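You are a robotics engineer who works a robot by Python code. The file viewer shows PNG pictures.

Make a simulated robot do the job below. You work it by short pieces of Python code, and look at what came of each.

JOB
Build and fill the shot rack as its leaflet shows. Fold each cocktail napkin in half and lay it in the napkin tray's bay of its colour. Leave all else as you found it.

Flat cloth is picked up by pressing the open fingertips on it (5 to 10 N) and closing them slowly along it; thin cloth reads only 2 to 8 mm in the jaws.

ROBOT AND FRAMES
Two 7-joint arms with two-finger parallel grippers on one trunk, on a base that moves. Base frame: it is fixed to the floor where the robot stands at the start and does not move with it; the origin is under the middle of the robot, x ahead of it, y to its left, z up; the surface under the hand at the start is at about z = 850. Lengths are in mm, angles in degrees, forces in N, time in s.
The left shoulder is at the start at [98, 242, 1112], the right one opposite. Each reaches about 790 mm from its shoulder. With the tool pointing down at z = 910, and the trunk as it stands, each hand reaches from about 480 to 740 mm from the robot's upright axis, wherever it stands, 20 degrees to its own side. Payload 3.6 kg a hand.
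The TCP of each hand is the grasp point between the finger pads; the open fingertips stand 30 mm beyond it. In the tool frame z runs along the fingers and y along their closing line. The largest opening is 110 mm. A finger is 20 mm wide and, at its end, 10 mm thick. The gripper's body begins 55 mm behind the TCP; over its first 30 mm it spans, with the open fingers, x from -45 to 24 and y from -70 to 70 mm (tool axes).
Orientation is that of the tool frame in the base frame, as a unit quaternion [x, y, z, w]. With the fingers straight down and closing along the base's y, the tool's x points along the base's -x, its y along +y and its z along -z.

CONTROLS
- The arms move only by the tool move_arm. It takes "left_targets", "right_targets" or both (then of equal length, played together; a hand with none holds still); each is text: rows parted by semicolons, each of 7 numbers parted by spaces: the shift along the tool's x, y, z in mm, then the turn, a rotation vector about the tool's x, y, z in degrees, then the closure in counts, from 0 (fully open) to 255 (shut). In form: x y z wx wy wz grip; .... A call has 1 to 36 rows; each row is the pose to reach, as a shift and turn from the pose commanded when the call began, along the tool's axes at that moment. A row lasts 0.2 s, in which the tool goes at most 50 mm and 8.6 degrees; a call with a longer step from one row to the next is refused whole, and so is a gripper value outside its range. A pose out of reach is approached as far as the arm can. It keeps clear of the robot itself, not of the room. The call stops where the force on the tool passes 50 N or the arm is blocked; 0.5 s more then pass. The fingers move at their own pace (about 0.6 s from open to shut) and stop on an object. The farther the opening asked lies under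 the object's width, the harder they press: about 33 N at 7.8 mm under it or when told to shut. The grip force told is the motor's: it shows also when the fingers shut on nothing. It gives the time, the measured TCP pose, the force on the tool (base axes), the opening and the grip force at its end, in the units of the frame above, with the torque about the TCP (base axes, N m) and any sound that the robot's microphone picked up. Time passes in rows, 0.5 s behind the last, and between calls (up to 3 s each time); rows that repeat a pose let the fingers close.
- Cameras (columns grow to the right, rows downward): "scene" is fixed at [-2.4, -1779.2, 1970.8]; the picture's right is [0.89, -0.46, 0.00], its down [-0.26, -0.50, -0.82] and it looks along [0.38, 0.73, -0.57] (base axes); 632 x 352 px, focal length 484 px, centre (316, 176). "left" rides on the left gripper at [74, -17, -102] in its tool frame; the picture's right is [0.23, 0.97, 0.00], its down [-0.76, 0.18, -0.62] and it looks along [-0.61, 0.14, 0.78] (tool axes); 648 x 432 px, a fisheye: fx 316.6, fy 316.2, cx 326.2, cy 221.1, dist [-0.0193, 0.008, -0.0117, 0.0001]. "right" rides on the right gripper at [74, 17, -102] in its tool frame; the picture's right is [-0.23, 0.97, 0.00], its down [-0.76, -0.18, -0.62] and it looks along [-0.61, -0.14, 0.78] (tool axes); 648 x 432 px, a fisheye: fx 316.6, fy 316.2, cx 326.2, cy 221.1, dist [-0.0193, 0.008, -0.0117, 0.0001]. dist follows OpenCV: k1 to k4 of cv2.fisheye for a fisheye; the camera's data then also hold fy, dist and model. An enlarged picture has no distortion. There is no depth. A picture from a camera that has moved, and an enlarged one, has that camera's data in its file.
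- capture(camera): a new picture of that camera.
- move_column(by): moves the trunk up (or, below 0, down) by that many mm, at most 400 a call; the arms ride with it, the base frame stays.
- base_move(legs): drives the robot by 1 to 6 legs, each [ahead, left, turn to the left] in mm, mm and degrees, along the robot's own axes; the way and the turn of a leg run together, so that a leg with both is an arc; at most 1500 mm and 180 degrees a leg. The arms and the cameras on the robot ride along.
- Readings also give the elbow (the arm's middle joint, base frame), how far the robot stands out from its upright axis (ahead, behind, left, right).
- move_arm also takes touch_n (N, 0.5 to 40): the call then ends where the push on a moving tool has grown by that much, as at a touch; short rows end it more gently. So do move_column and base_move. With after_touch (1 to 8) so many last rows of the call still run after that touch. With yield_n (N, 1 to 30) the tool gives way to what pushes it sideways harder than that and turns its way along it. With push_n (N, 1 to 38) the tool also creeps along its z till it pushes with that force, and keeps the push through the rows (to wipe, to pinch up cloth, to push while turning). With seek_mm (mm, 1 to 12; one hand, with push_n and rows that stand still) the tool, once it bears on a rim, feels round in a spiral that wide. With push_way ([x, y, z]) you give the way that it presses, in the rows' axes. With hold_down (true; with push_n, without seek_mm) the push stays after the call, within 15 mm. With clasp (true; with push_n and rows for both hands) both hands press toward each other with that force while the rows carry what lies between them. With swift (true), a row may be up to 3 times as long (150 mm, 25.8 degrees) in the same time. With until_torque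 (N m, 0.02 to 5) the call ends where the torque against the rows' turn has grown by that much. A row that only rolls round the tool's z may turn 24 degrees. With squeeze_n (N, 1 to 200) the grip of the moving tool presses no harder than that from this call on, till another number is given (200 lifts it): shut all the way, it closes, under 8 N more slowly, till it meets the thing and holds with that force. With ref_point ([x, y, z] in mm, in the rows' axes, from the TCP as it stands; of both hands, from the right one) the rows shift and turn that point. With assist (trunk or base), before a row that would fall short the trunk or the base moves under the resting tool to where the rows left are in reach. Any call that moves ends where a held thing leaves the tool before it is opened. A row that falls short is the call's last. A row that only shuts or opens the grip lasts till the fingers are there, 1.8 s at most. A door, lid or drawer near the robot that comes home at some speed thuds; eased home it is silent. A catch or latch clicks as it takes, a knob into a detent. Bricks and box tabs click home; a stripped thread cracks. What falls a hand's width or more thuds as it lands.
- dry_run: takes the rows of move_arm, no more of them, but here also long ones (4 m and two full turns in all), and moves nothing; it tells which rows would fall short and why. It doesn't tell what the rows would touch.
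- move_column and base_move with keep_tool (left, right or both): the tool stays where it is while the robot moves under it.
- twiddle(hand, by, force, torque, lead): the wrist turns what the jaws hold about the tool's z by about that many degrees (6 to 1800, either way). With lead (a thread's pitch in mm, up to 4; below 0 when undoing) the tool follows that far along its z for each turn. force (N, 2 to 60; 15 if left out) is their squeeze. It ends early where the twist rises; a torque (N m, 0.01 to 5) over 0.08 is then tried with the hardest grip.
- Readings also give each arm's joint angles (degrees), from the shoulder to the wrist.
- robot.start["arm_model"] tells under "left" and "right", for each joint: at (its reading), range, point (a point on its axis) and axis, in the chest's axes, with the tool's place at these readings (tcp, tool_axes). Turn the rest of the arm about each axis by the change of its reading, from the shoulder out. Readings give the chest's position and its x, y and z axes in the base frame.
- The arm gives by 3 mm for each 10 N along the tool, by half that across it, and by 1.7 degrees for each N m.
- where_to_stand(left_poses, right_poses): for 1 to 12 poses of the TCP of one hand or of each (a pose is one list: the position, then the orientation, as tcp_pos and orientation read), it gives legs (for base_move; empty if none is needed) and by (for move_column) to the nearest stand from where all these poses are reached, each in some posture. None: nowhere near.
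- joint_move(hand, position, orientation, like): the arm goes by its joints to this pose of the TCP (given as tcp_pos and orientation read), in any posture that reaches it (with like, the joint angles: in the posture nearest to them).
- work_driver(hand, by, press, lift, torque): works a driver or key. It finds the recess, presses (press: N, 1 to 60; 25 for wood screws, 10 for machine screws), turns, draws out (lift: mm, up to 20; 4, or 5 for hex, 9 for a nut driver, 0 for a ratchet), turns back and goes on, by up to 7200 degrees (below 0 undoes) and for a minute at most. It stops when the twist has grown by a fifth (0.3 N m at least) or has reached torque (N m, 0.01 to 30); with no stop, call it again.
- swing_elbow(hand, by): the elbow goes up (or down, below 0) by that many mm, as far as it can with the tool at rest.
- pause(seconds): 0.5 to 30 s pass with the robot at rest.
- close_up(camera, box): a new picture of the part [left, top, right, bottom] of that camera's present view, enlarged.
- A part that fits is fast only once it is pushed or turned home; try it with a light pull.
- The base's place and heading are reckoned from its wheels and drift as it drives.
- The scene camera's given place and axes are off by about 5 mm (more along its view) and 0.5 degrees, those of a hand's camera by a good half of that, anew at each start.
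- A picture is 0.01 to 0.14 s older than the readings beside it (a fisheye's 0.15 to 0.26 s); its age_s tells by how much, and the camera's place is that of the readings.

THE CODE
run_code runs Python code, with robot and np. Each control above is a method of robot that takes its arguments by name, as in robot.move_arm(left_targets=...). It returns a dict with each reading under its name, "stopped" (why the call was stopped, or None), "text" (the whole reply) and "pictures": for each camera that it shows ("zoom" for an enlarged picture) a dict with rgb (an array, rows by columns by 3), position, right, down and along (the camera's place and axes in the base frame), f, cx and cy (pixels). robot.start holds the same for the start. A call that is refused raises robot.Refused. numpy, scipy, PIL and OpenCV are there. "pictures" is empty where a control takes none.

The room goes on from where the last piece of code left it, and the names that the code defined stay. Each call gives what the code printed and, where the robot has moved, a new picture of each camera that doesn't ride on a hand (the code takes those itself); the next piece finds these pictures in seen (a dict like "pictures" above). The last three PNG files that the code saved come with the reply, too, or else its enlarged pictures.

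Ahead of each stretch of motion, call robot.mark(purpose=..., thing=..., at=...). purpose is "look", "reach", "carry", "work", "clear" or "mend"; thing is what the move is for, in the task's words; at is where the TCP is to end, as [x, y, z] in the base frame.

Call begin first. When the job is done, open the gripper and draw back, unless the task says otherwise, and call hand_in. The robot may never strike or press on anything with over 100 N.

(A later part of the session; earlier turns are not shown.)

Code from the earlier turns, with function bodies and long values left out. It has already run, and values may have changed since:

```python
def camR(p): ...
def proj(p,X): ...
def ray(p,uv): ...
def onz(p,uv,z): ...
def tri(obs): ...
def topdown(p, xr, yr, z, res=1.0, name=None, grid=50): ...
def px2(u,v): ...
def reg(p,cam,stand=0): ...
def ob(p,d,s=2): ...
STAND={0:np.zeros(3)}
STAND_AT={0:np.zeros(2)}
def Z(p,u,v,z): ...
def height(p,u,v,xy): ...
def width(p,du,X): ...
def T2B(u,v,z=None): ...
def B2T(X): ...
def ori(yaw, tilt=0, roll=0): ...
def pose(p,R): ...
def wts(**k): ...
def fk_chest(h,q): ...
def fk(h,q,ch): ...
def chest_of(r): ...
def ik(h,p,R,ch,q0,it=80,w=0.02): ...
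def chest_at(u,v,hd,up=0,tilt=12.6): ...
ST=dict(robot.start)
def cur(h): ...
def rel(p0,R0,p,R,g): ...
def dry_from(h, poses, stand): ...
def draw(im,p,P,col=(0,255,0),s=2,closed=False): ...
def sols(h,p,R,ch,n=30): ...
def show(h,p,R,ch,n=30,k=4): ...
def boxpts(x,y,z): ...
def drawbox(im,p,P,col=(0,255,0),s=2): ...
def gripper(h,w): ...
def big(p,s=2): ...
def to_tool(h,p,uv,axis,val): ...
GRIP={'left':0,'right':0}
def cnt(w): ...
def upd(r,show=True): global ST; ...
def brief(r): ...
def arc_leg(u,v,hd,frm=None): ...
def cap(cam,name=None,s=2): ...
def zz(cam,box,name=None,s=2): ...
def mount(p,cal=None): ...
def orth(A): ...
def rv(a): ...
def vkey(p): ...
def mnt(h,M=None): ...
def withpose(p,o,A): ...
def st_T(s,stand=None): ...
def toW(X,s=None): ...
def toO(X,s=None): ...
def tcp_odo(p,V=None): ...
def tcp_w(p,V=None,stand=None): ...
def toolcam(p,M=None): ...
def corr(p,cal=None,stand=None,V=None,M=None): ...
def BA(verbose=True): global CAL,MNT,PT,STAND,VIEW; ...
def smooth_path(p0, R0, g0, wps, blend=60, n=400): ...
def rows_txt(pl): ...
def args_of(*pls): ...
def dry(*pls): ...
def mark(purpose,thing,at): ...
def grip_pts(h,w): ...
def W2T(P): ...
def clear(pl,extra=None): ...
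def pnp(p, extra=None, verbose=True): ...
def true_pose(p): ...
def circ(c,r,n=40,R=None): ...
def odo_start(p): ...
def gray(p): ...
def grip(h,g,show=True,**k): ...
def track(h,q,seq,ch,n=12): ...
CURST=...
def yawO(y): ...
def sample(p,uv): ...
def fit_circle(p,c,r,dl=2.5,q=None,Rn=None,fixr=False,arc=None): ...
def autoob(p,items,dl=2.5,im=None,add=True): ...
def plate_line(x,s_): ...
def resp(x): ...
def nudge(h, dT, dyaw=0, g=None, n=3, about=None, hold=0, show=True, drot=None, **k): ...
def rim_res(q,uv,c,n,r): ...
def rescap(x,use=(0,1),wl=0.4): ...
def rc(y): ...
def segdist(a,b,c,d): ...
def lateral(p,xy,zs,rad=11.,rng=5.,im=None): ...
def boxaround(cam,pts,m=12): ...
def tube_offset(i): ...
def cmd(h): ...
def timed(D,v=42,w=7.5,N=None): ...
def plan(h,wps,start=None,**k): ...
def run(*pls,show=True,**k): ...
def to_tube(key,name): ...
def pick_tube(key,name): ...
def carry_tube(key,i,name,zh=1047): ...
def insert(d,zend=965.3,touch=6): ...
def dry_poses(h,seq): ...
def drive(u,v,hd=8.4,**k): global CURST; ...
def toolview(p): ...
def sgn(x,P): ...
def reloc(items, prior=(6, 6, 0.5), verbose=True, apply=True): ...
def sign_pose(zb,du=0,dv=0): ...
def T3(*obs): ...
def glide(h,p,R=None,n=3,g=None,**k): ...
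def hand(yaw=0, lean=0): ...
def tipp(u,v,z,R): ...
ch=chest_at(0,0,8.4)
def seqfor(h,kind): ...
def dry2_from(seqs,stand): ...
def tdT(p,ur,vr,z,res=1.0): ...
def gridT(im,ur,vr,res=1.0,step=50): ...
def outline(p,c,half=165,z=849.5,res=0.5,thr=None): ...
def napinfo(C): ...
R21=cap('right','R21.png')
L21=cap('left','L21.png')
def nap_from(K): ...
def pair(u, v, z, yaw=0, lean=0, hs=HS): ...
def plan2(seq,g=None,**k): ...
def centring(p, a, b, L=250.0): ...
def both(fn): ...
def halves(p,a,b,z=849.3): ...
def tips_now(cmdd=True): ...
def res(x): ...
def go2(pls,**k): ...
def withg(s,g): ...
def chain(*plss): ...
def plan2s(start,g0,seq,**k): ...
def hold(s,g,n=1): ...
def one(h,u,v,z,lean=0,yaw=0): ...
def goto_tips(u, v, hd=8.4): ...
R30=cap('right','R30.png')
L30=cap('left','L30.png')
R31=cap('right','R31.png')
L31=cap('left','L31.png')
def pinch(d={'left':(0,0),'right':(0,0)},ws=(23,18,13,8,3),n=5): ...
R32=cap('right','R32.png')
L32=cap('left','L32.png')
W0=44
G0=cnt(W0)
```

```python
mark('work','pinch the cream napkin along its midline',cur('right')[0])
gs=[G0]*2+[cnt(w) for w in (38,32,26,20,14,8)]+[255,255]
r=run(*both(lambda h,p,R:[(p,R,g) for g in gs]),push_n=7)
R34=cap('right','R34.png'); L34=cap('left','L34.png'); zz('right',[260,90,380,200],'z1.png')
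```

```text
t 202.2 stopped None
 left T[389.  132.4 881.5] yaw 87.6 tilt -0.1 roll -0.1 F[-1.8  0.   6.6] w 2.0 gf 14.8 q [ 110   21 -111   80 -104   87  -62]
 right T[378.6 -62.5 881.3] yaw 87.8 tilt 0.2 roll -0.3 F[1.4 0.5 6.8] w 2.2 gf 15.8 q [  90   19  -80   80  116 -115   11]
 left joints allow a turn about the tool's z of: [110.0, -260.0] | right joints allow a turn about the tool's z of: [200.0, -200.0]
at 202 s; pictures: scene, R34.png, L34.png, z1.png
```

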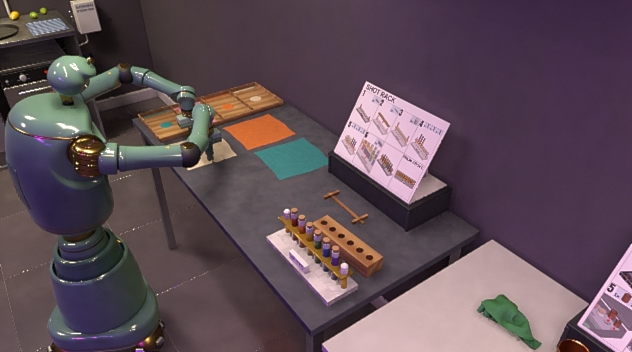

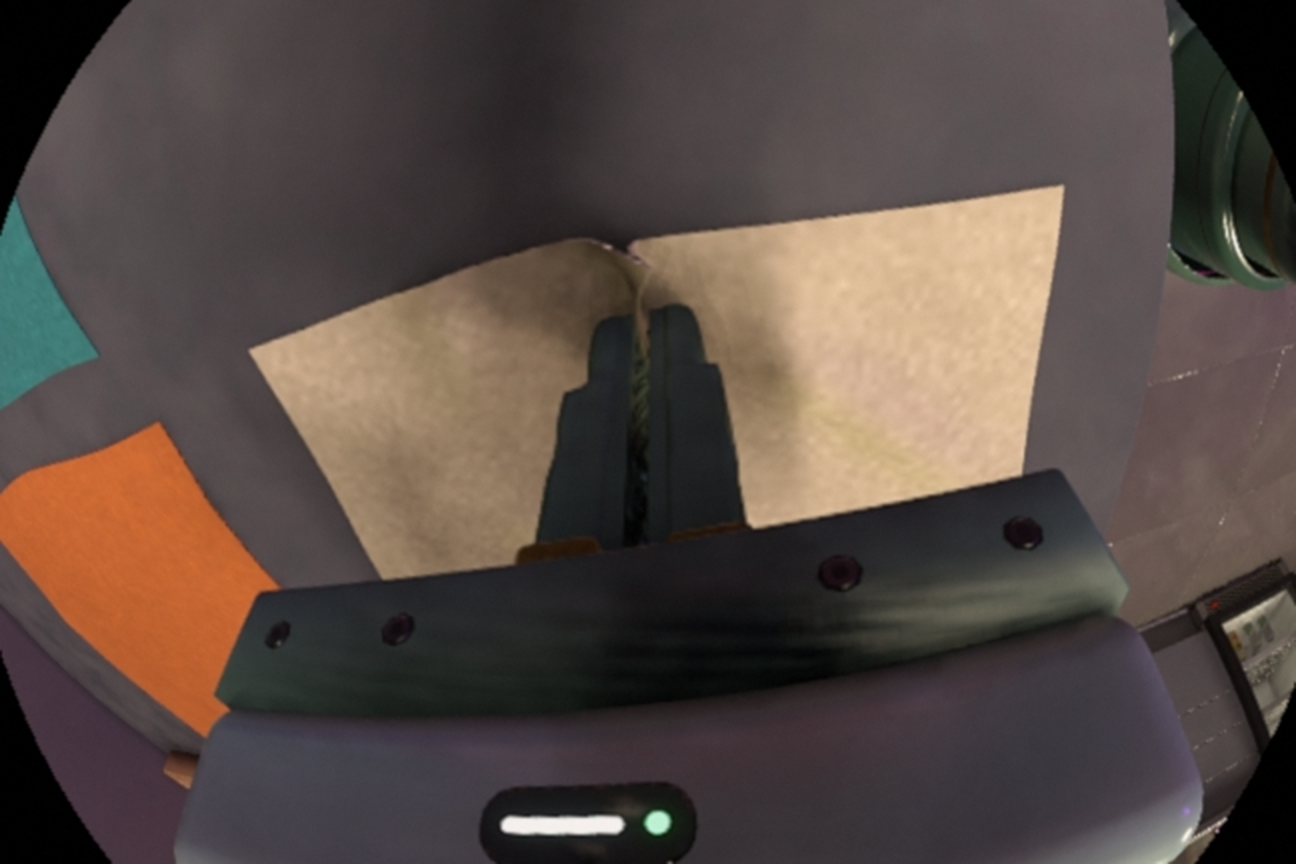

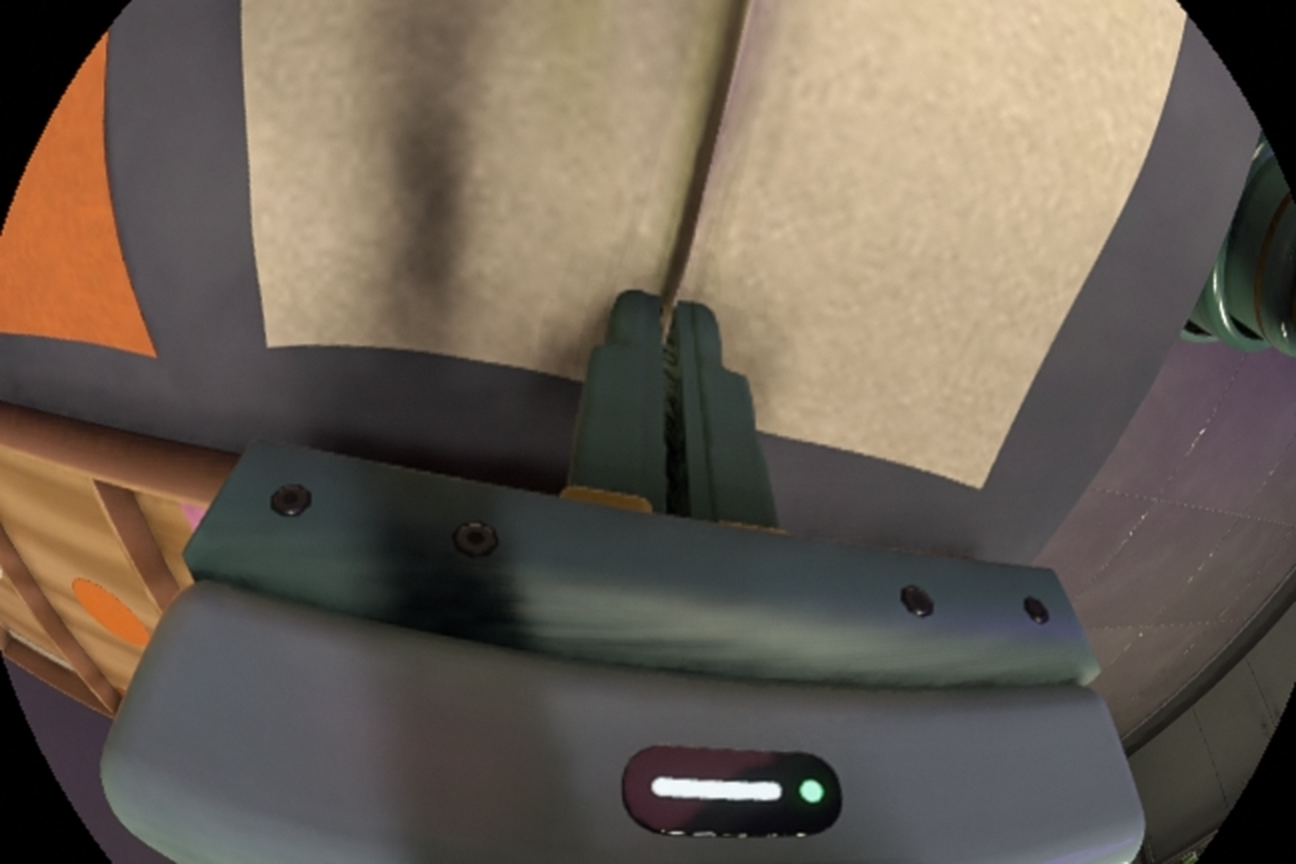

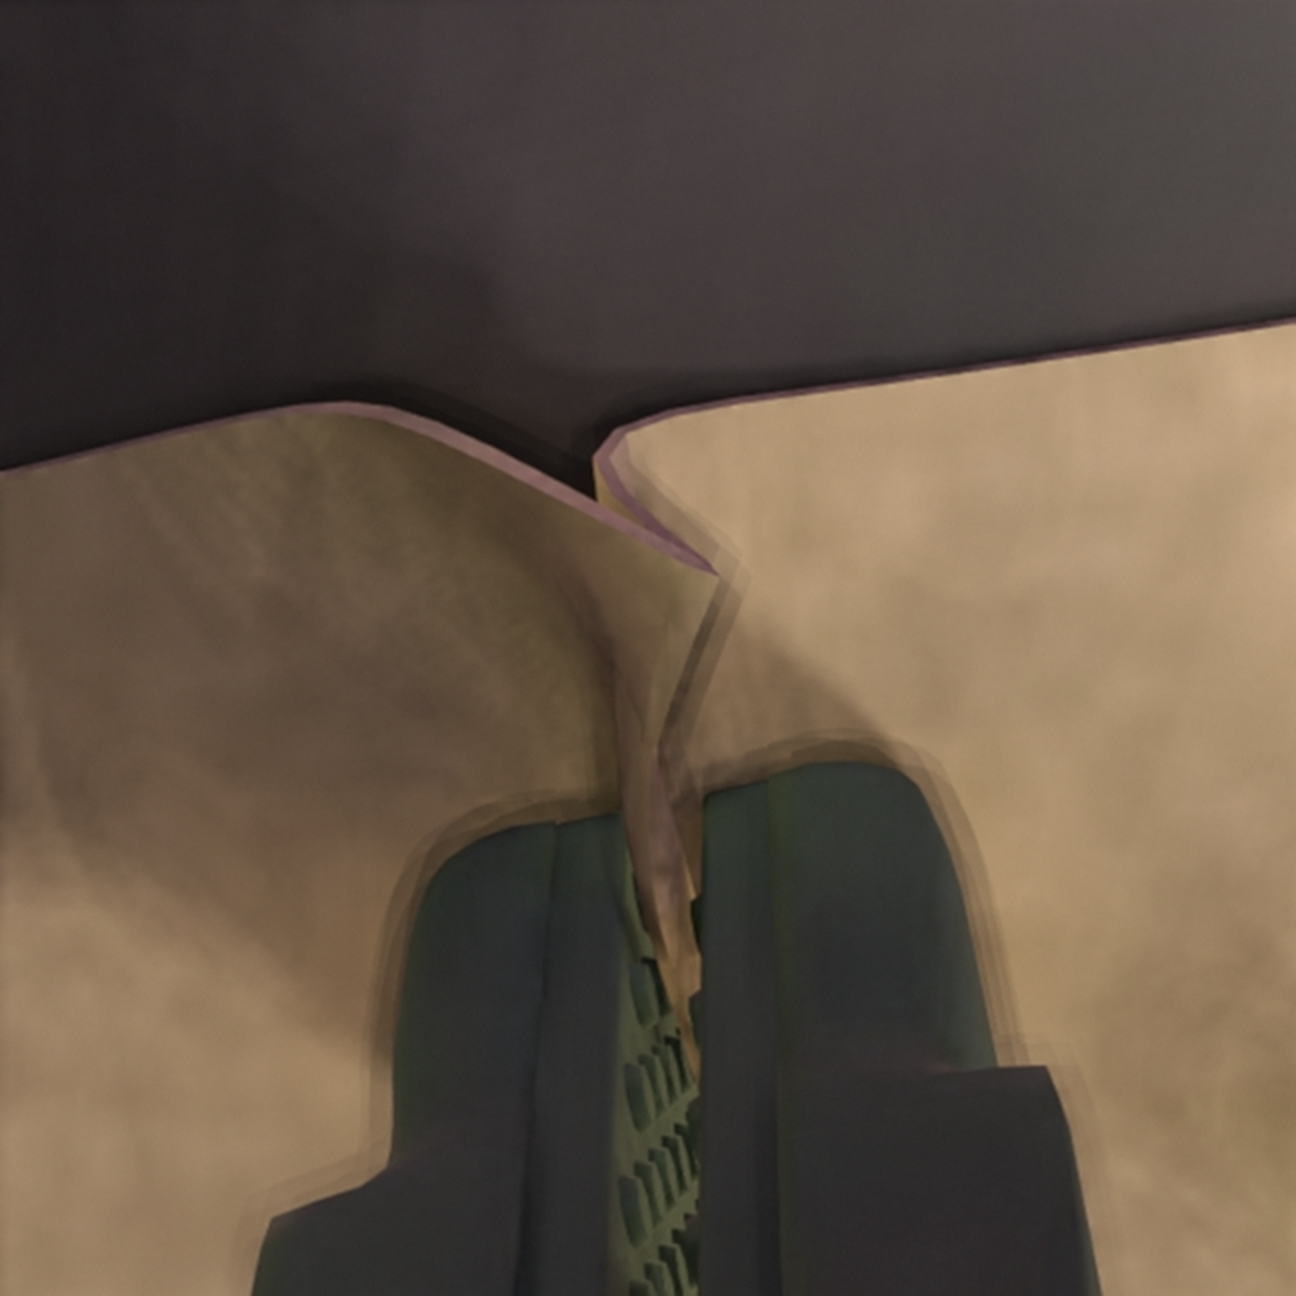

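```python
halves(R34,(1064,184),(248,350),848.3); halves(L34,(982,490),(267,347),848.3)
c,hs,yw=tips_now(); print(c,hs,yw)
x,y,hd=ST['robot x, y, heading']; bW=W2T(toW([x,y,0])); HD=hd+STAND[CURST][2]; print(bW,HD)
def relseq(L,h,hs=98):
    sv=hs if h=='left' else -hs
    return [(tipp(u,sv,z,hand(0,ln)),hand(0,ln)) for u,z,ln in L]
L=[(576,975,0),(700,1008,35),(865,1005,68),(875,978,70),(864,958,67),(838,938,58),(772,872,38),(762,866,36),(746,892,35),(660,950,8)]
dry2_from({h:relseq(L,h) for h in ('left','right')},(0,0,8.4))
for h in ('left','right'):
    for q,e,m,el in track(h,ST[h+'_joint angles'],relseq(L,h),ch): print('  ',h,q.round(0),e,m,el.round(0))
```

```text
right [261.3 -89.8] [ 481.1 -102.5] tip [371.4 -69.5 851.3] near 109.0 far 111.1
left [268.9 160.9] [492.5 146.4] tip [383.5 125.1 851.5] near 116.3 far 107.8
[377.5  27.8 851.4] 97.49213126251232 -3.5595536185679464
[-195.5   14.6    0. ] 8.462278729626336
every row is in reach
   left [ 124.   19. -108.   78.  -99.  101.  -66.] 0.0 36 [ 388.  317. 1215.]
   left [ 123.   19. -109.   79. -121.   77.  -47.] 0.0 38 [ 389.  319. 1212.]
   left [ 107.    6. -108.   44. -151.   43.  -26.] 0.0 13 [ 415.  246. 1125.]
   left [ 102.    3. -108.   37. -156.   38.  -21.] 0.0 8 [ 415.  230. 1101.]
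   left [ 102.    5. -108.   41. -155.   41.  -22.] 0.0 8 [ 415.  239. 1100.]
   left [ 104.    7. -109.   49. -144.   47.  -31.] 0.0 10 [ 415.  255. 1111.]
   left [ 104.   10. -109.   56. -127.   60.  -47.] 0.0 21 [ 414.  271. 1111.]
   left [ 104.   11. -109.   57. -126.   61.  -47.] 0.0 33 [ 413.  275. 1112.]
   left [ 108.   14. -109.   64. -126.   65.  -46.] 0.0 34 [ 411.  289. 1133.]
   left [ 118.   12. -109.   60. -104.   95.  -73.] 0.0 35 [ 404.  280. 1184.]
   right [ 106.   20.  -80.   78.  136. -127.   14.] 0.0 28 [ 403. -323. 1136.]
   right [  99.   19.  -70.   79.   88. -106.   -2.] 0.0 32 [ 405. -318. 1105.]
   right [ 95.   6. -77.  44.  36. -51. -17.] 0.0 29 [ 413. -247. 1078.]
   right [ 93.   3. -79.  37.  30. -43. -15.] 0.0 26 [ 412. -231. 1066.]
   right [ 92.   5. -78.  41.  32. -47. -15.] 0.0 26 [ 410. -241. 1058.]
   right [ 91.   8. -76.  49.  45. -58. -19.] 0.0 29 [ 410. -257. 1056.]
   right [ 88.  11. -73.  56.  65. -77. -20.] 0.0 31 [ 405. -272. 1040.]
   right [ 87.  11. -73.  57.  67. -80. -19.] 0.0 34 [ 404. -276. 1038.]
   right [ 89.  14. -72.  64.  71. -87. -15.] 0.0 35 [ 404. -290. 1047.]
   right [  99.   12.  -69.   60.  113. -123.   -3.] 0.0 35 [ 413. -278. 1101.]
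at 202 s; pictures: scene
```

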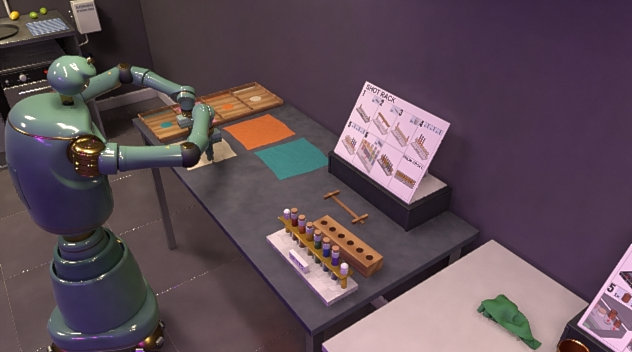

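```python
hs0=hs+0.2
pls=plan2([pair(c[0],c[1],985,yw,0,hs0),pair(bW[0]+700,22,1015,-1.5,35,hs0),pair(bW[0]+865,bW[1]+1,1008,0,68,hs0)],v=32,w=6,blend=45)
mark('work','lift the cream napkin so that it folds in half',pls[1]['rows'][-1][0])
r=go2(pls)
R35=cap('right','R35.png'); L35=cap('left','L35.png'); ZN10=zz('scene',[190,70,330,170],'ZN10.png')
```

```text
dry (18 rows): every row is in reach
t 206.3 stopped None
 left T[ 648.4  122.8 1016.7] yaw 90.4 tilt 0.1 roll -68.0 F[-0.3 -0.4 -0.5] w 2.0 gf 14.5 q [ 105    5 -107   42 -151   42  -27]
 right T[ 651.2  -73.1 1011.9] yaw 90.4 tilt -0.0 roll -67.6 F[-0.7  0.1  0.8] w 2.2 gf 16.1 q [ 96   4 -78  40  37 -49 -18]
 left joints allow a turn about the tool's z of: [160.0, -210.0] | right joints allow a turn about the tool's z of: [240.0, -180.0]
at 207 s; pictures: scene, R35.png, L35.png, ZN10.png
```

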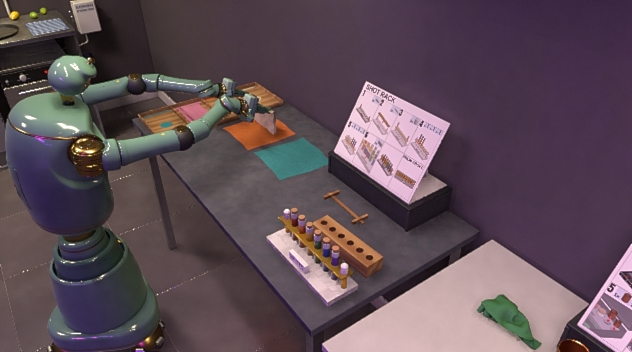

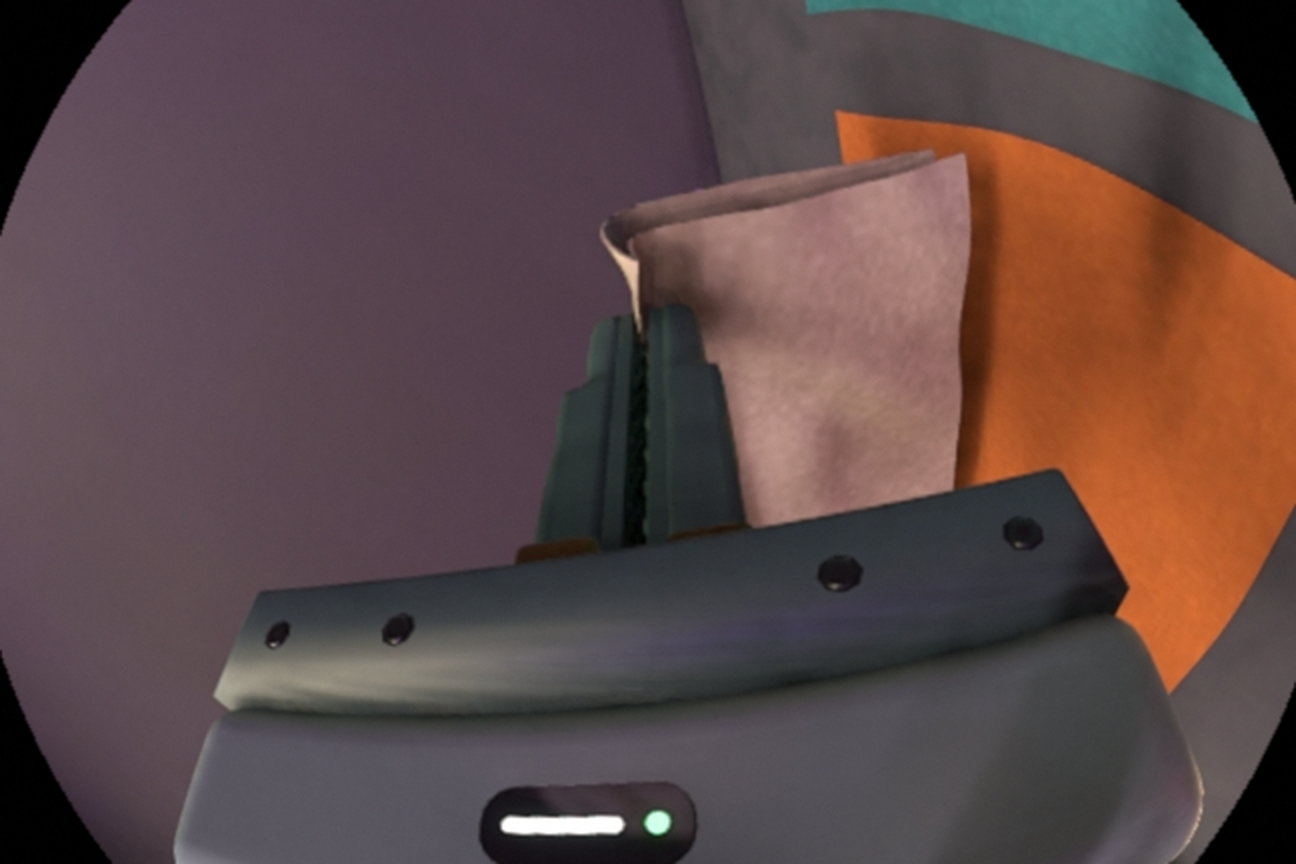

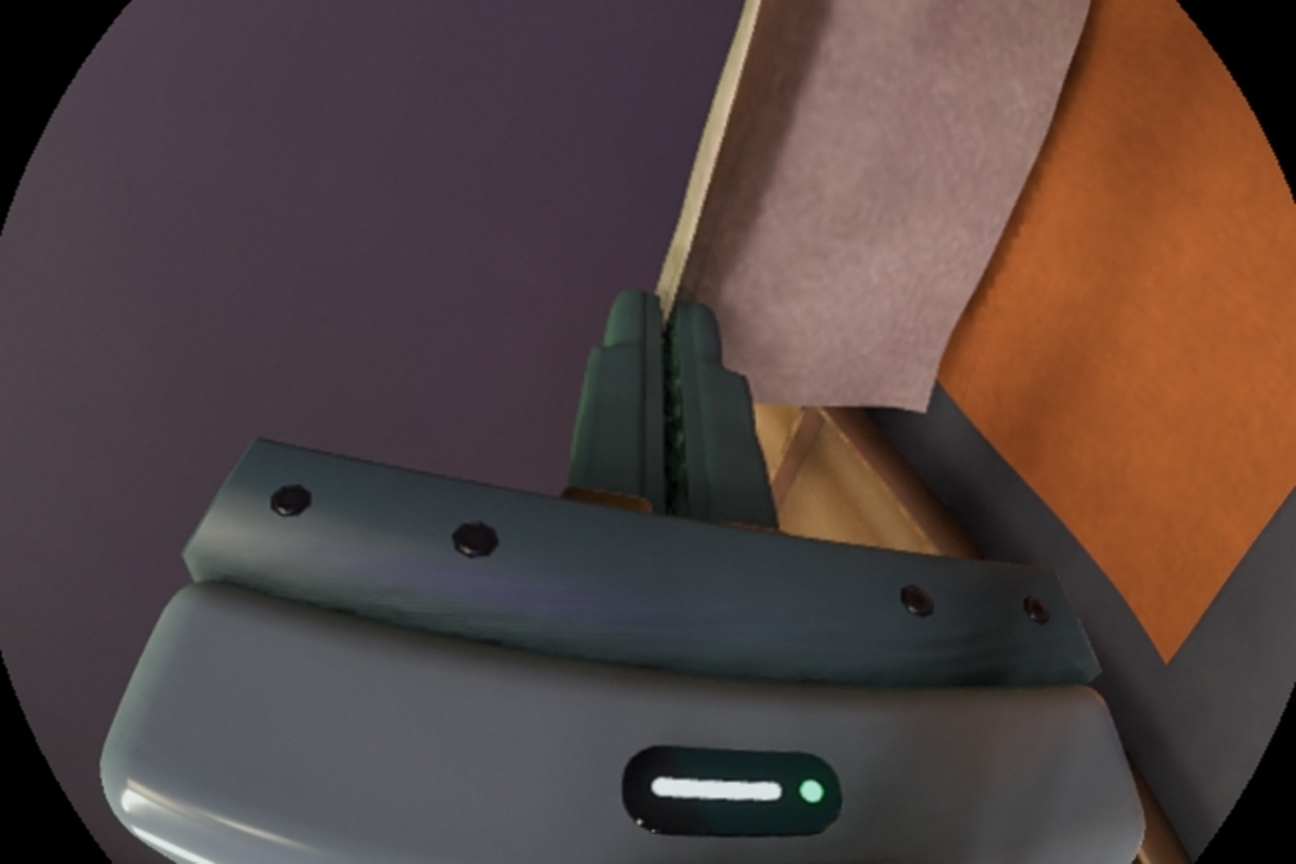

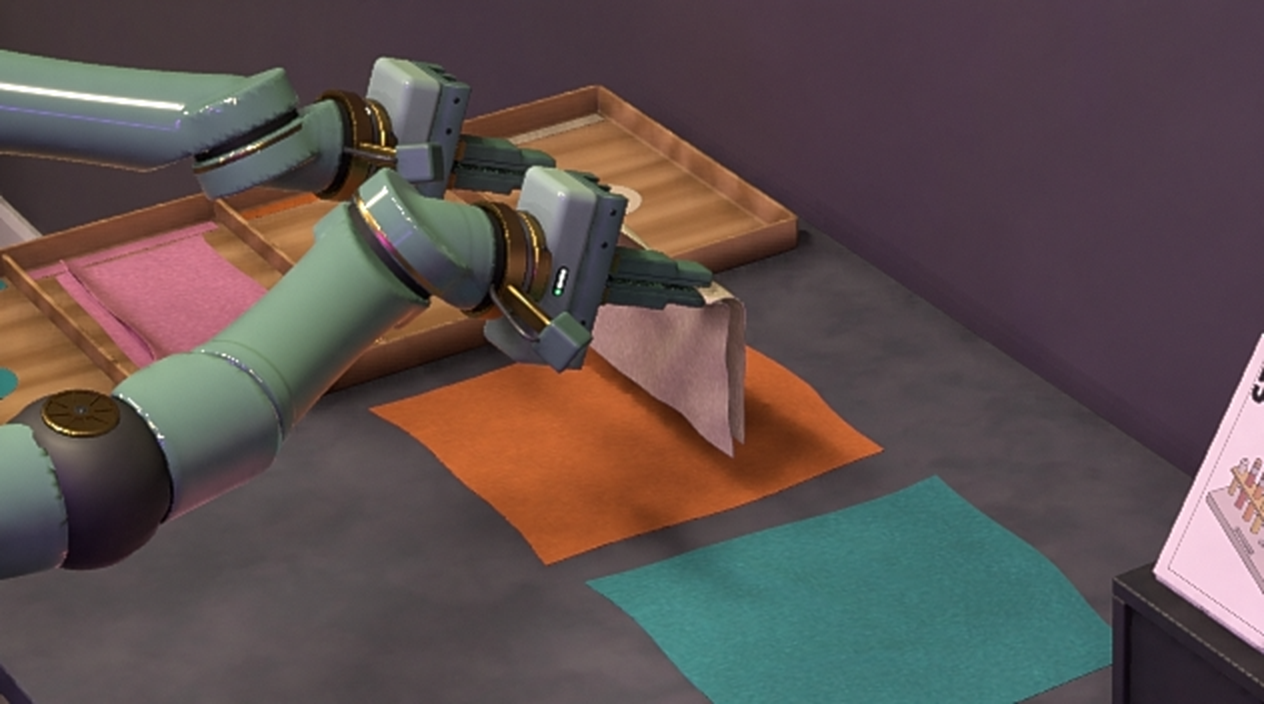

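```python
for nm,a,b_ in (('near',(965,153),(732,458)),('far',(934,151),(743,443))):
    X,e=T3((R35,a),(ZN10,b_)); print(nm,W2T(X),e)
print(tips_now(False),tips_now())
print([l for l in ST['text'].split('\n') if l.startswith(('chest','stands','trunk','left_elbow','right_elbow'))])
# belly against the table edge, from the two earlier hand pictures
for p,uv in ((R30,(1155,160)),(L30,(1140,250)),(R21,(1112,150)),(L21,(1095,230))):
    print(p['cam'],[ (z,W2T(Z(p,*uv,z)-toW([*STAND_AT[p['stand']],0],p['stand']))[:2].round(0)) for z in (500,650)])
zz('scene',[0,40,240,352],'z1.png')
```

```text
near [ 673.2 -105.7  888.5] [2.2, 2.2]
far [ 680.8 -106.2  896.2] [1.1, 1.1]
(array([ 671. ,   15.1, 1002.9]), np.float64(97.986509632671), np.float64(0.2599724119780345)) (array([ 669.5,   15.6, 1008. ]), np.float64(97.6921312625123), np.float64(3.333828376685663e-14))
['left_elbow: [179.2, 290.3, 1126.0]', 'right_elbow: [254.6, -182.2, 1083.5]', 'trunk travel left (down, up): [-233.0, 530.0]', 'stands out: [869.0, 324.0, 318.0, 310.0]', 'chest position: [-110.6, 0.1, 1119.1]', 'chest axes: [[0.9648, 0.151, -0.2151], [-0.1546, 0.988, 0.0003], [0.2126, 0.033, 0.9766]]']
right [(500, array([142.,   7.])), (650, array([246., -37.]))]
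left [(500, array([122.,  69.])), (650, array([239.,  62.]))]
right [(500, array([142.,   1.])), (650, array([232., -37.]))]
left [(500, array([122.,  69.])), (650, array([224.,  60.]))]
at 207 s; pictures: z1.png
```

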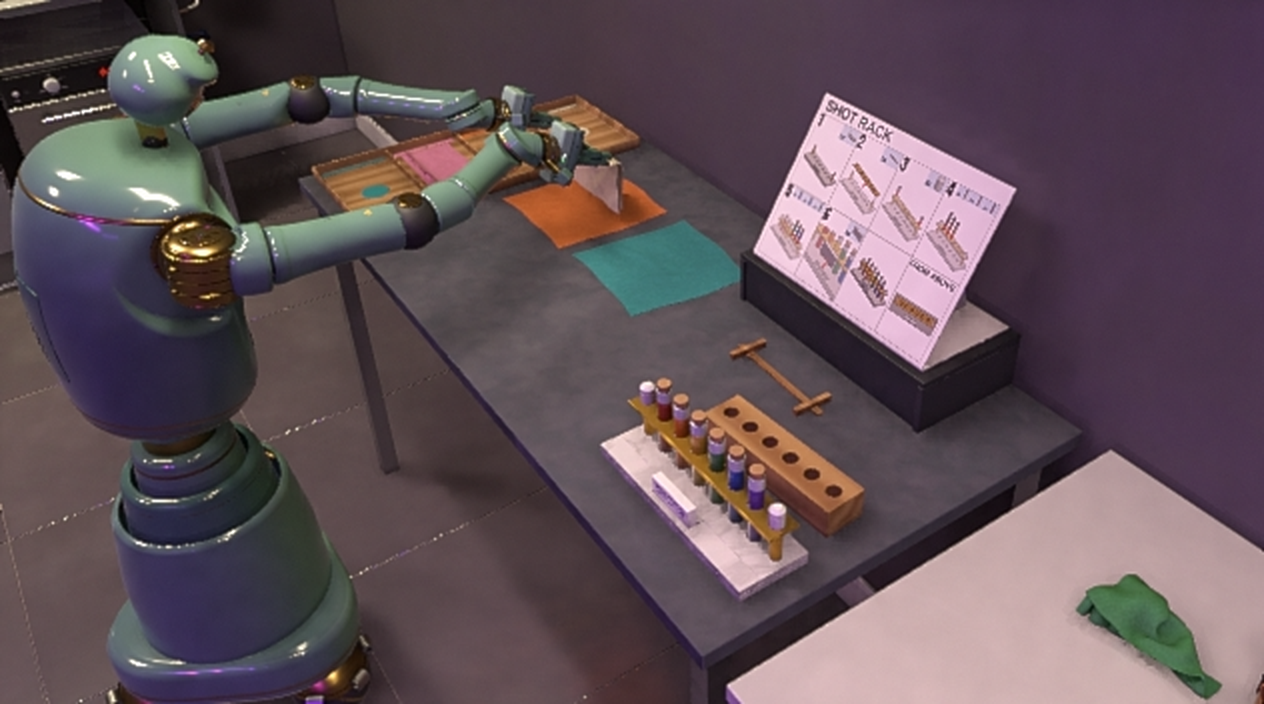

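```python
Zw_=zz('scene',[0,40,240,352]); print('leg foot',W2T(Z(Zw_,388,471,0)))
mark('carry','cream napkin to the cream bay',pair(772,339,866,0,36)['right'][0])
r=drive(6,339-1,8.4)
R36=cap('right','R36.png'); L36=cap('left','L36.png'); ZN11=zz('scene',[170,45,310,135],'ZN11.png')
print(tips_now(False))
```

```text
leg foot [248.9 455.6   0. ]
t 211.7 stopped None
 left T[ 848.6  446.1 1016.5] yaw 90.5 tilt 0.1 roll -68.1 F[ 0.9 -0.1 -0.2] w 2.0 gf 14.9 q [ 105    5 -107   42 -151   42  -27]
 right T[ 850.9  250.8 1014.4] yaw 90.4 tilt -0.0 roll -67.4 F[0.3 0.7 0.3] w 2.2 gf 16.3 q [ 96   4 -78  40  37 -49 -18]
leg [201.7 323.3  -0.1] now [ 11.7 332.9   0. ] 8.262278729626336
(array([ 874. ,  336.9, 1004.1]), np.float64(97.70735372150833), np.float64(0.09242086311348263))
at 213 s; pictures: scene, R36.png, L36.png, ZN11.png
```

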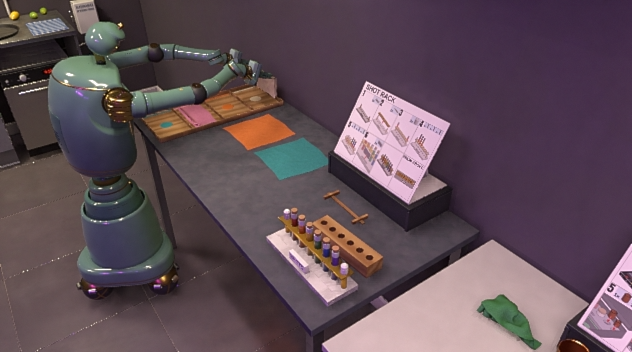

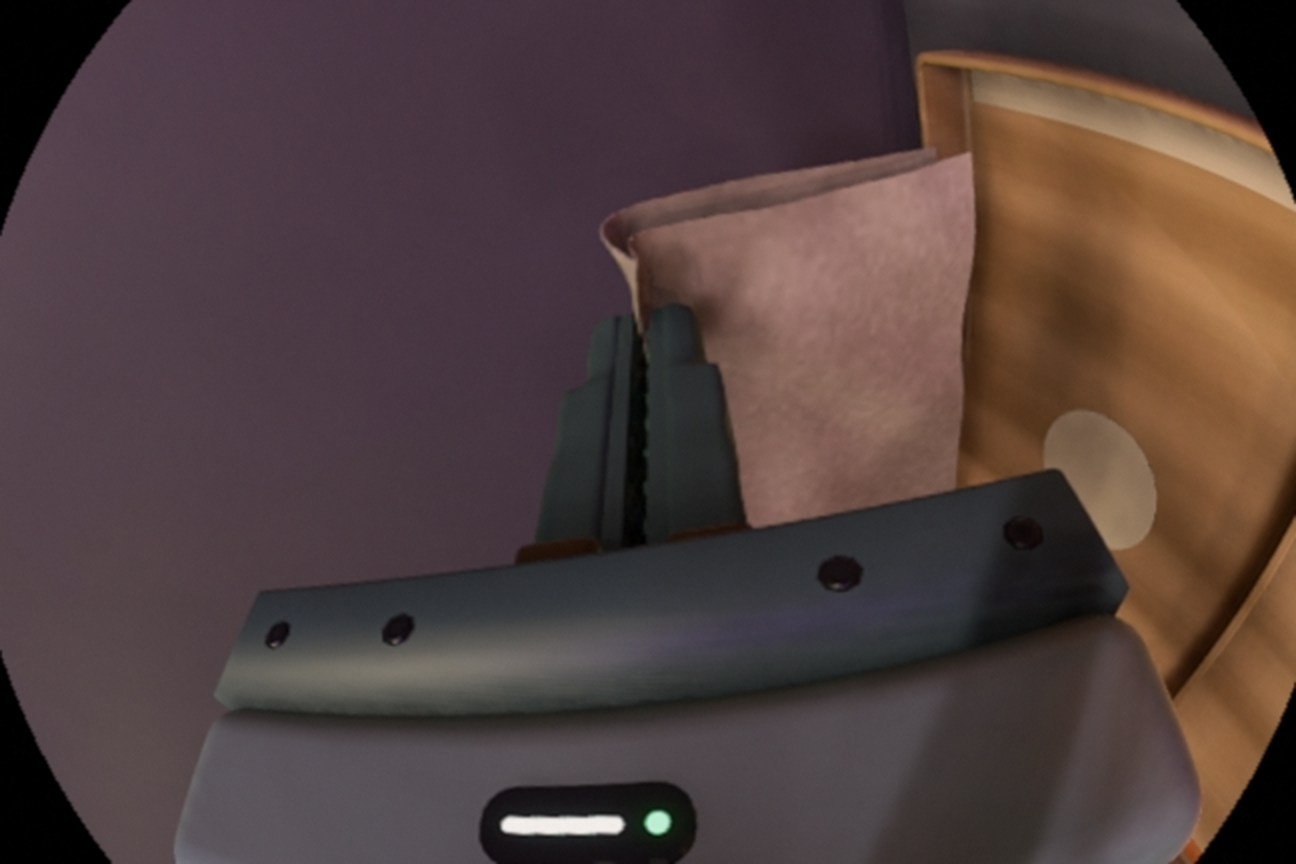

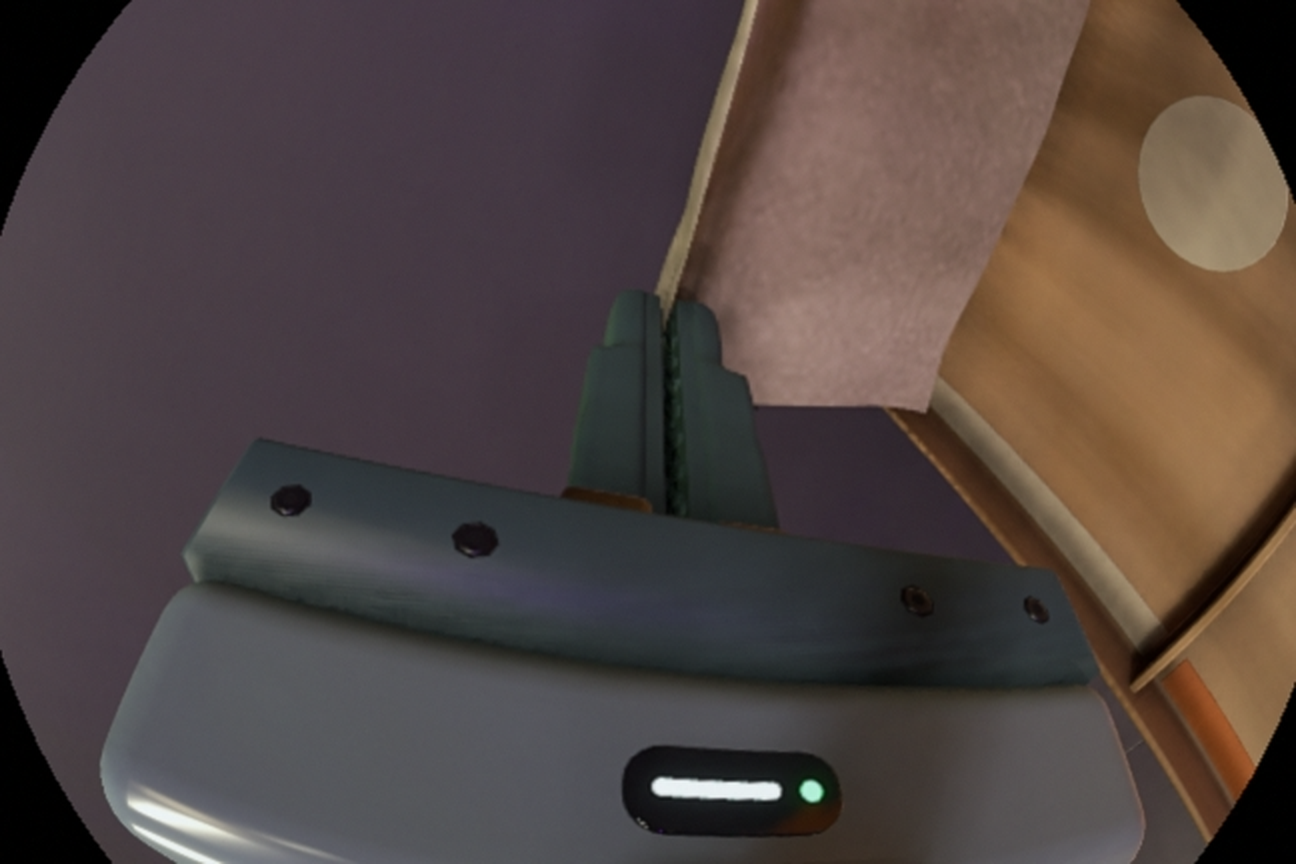

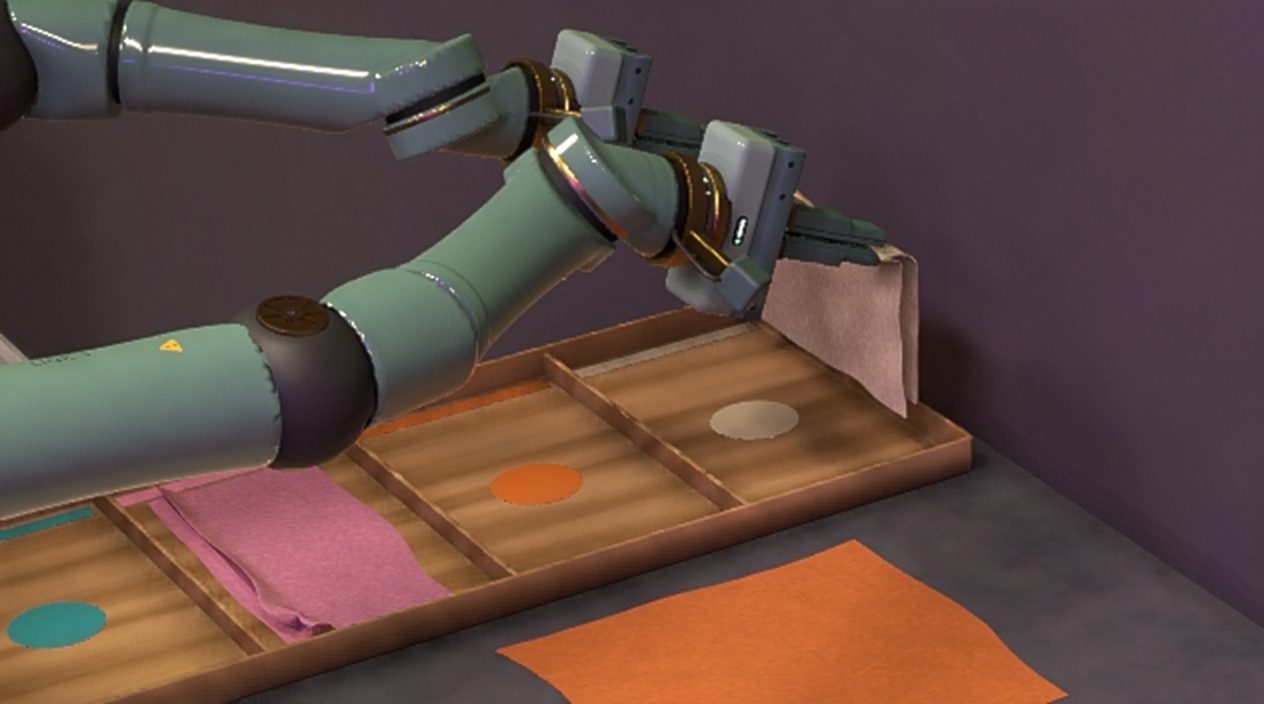

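```python
reloc([(R36,'tFR',(918,54)),(R36,'dCream',(1100,479)),(L36,'dCream',(1214,183)),(L36,'d3L',(1134,689))])
for nm,a,b_ in (('near',(971,152),(906,417)),('far',(935,149),(917,403))):
    X,e=T3((R36,a),(ZN11,b_)); print(nm,W2T(X),e)
c,hs,yw=tips_now(False); print(c,hs,yw)
# left corner on the plane of the hanging cloth
q=corr(L36); d=B2T(ray(q,px2(927,412))); o=W2T(q['position']); print('left near corner',[o+d*(u-o[0])/d[0] for u in (c[0]-2,c[0]+3)])
x,y,hd=ST['robot x, y, heading']; bW=W2T(toW([x,y,0])); print(bW,hd+STAND[CURST][2])
```

```text
stand [-3.  -4.2 -0.5] -> [-8.9 -2.2 -0.6] res [ 0.7  1.6  0.7 -0.6  0.6 -0.4 -0.6 -0.6]
near [874.1 218.8 886.2] [0.3, 0.3]
far [882.6 218.2 894.1] [0.3, 0.3]
[ 868.5  338.1 1004.1] 97.70735372150826 -0.011458046414886932
left near corner [array([866.5, 464.1, 890.8]), array([871.5, 468.4, 883. ])]
[  6.2 335.8   0. ] 8.158399820097957
at 213 s; pictures: none, as the robot has not moved
```

```python
hs=hs0; v_=335.5
pls=plan2([pair(891,v_,984,0,71,hs),pair(882,v_,968,0,69,hs),pair(850,v_,944,0,58,hs),pair(779,v_,872,0,38,hs)],v=16,w=4.5,blend=12)
for p in pls: clear(p)
r=go2(pls)
R37=cap('right','R37.png'); L37=cap('left','L37.png'); ZN12=zz('scene',[205,65,295,120],'ZN12.png'); print(tips_now(False))
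```

```text
room {'table': 17, 'box': 788, 'leaflet': 789, 'tubes': 1081, 'postL': 1042, 'postR': 1342, 'white': 1435, 'capL': 1039, 'capR': 1339, 'plate': 1028, 'block': 1057, 'sign': 1175}
room {'table': 17, 'box': 592, 'leaflet': 594, 'tubes': 886, 'postL': 847, 'postR': 1145, 'white': 1239, 'capL': 843, 'capR': 1142, 'plate': 832, 'block': 859, 'sign': 980}
dry (14 rows): every row is in reach
t 215.7 stopped None
 left T[769.2 443.7 894.1] yaw 90.5 tilt -0.3 roll -38.1 F[-0.3 -0.8  0.1] w 2.0 gf 14.3 q [ 104    9 -110   52 -124   57  -48]
 right T[771.7 245.5 893.9] yaw 90.7 tilt -0.1 roll -38.3 F[0.1 0.3 0. ] w 2.2 gf 16.1 q [ 88   9 -74  52  64 -74 -23]
 left joints allow a turn about the tool's z of: [130.0, -240.0] | right joints allow a turn about the tool's z of: [230.0, -150.0]
(array([780. , 335.1, 870.4]), np.float64(99.0468495194992), np.float64(0.13477196990892695))
at 216 s; pictures: scene, R37.png, L37.png, ZN12.png
```

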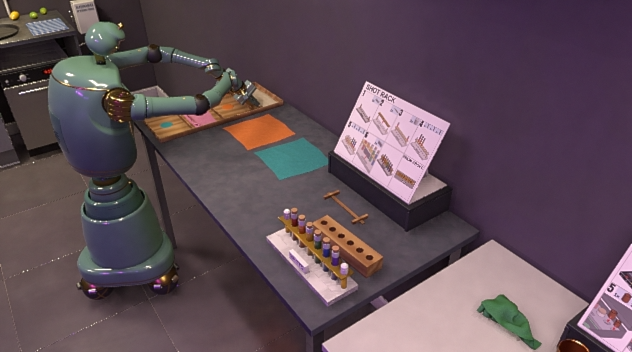

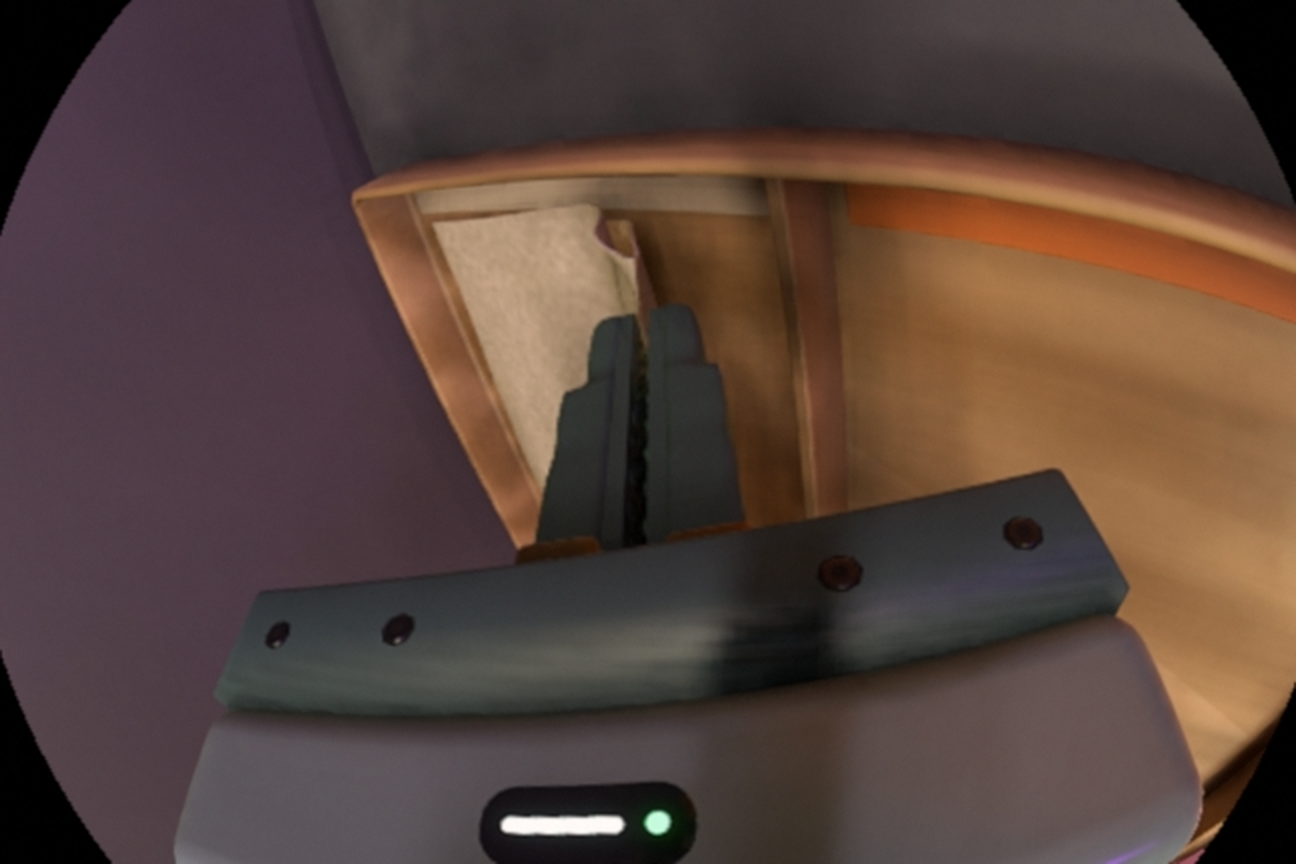

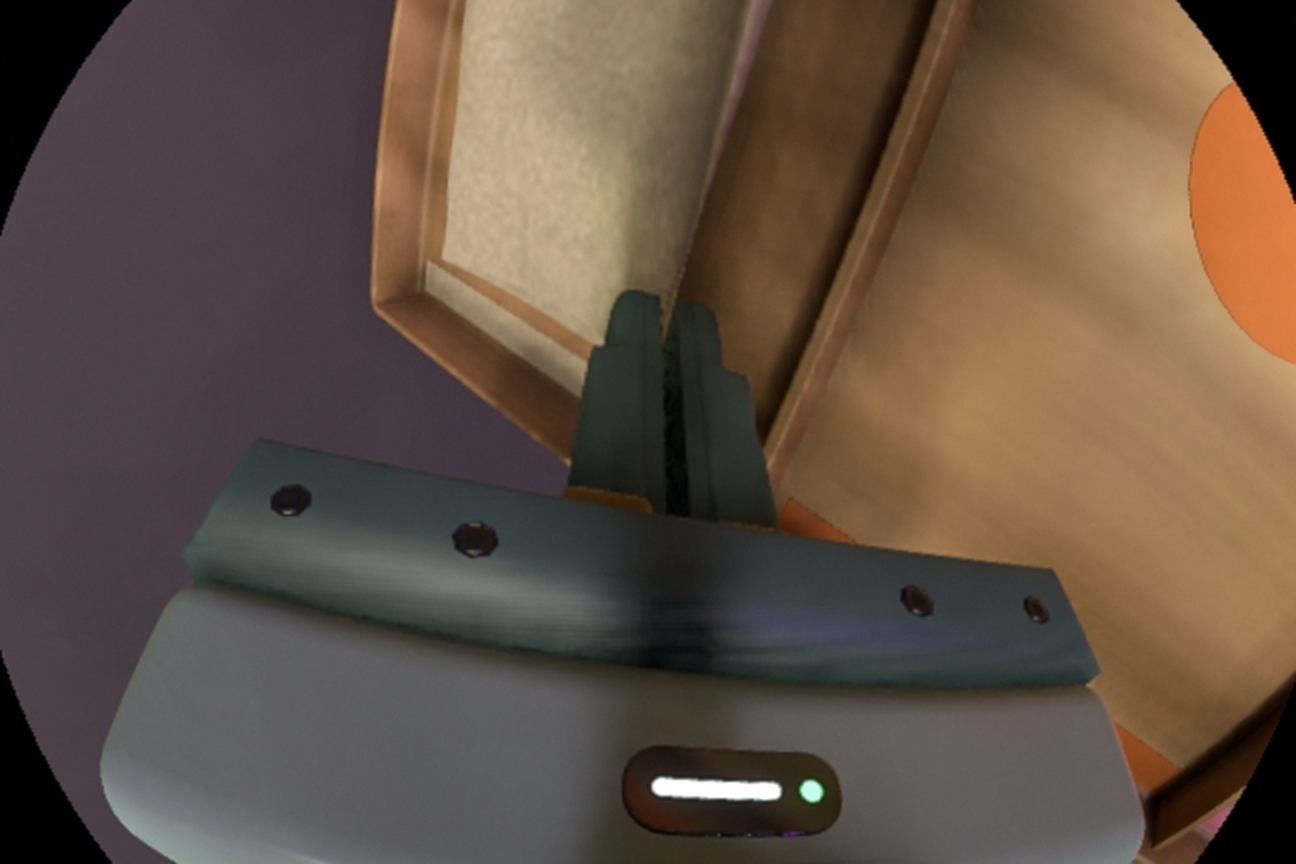

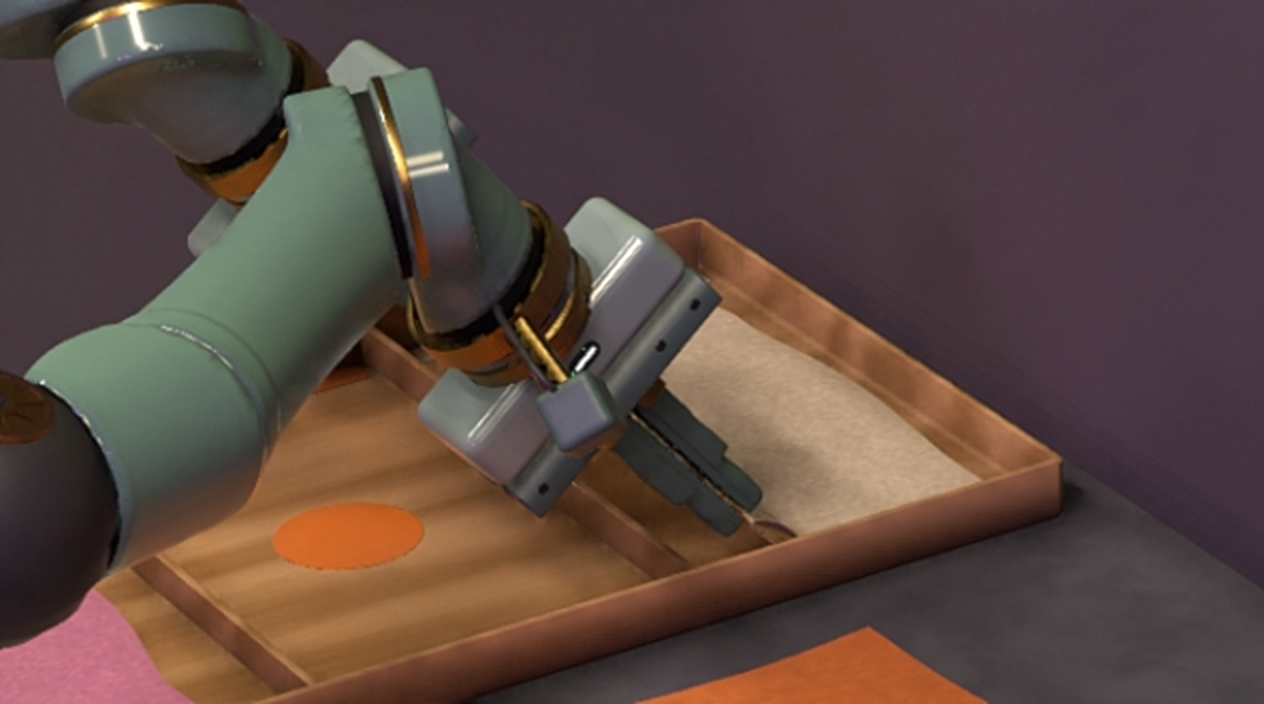

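```python
print(W2T(Z(R37,433,224,854)),W2T(Z(L37,442,260,854)),'rim',W2T(Z(R37,354,198,872.5)),W2T(Z(L37,372,306,872.5)))
zz('right',[190,70,350,230],'z1.png'); zz('left',[190,60,370,200],'z2.png')
```

```text
[888.8 210.9 854. ] [888.7 462.2 854. ] rim [903.6 190.3 872.5] [909.5 485.7 872.5]
at 216 s; pictures: z1.png, z2.png
```

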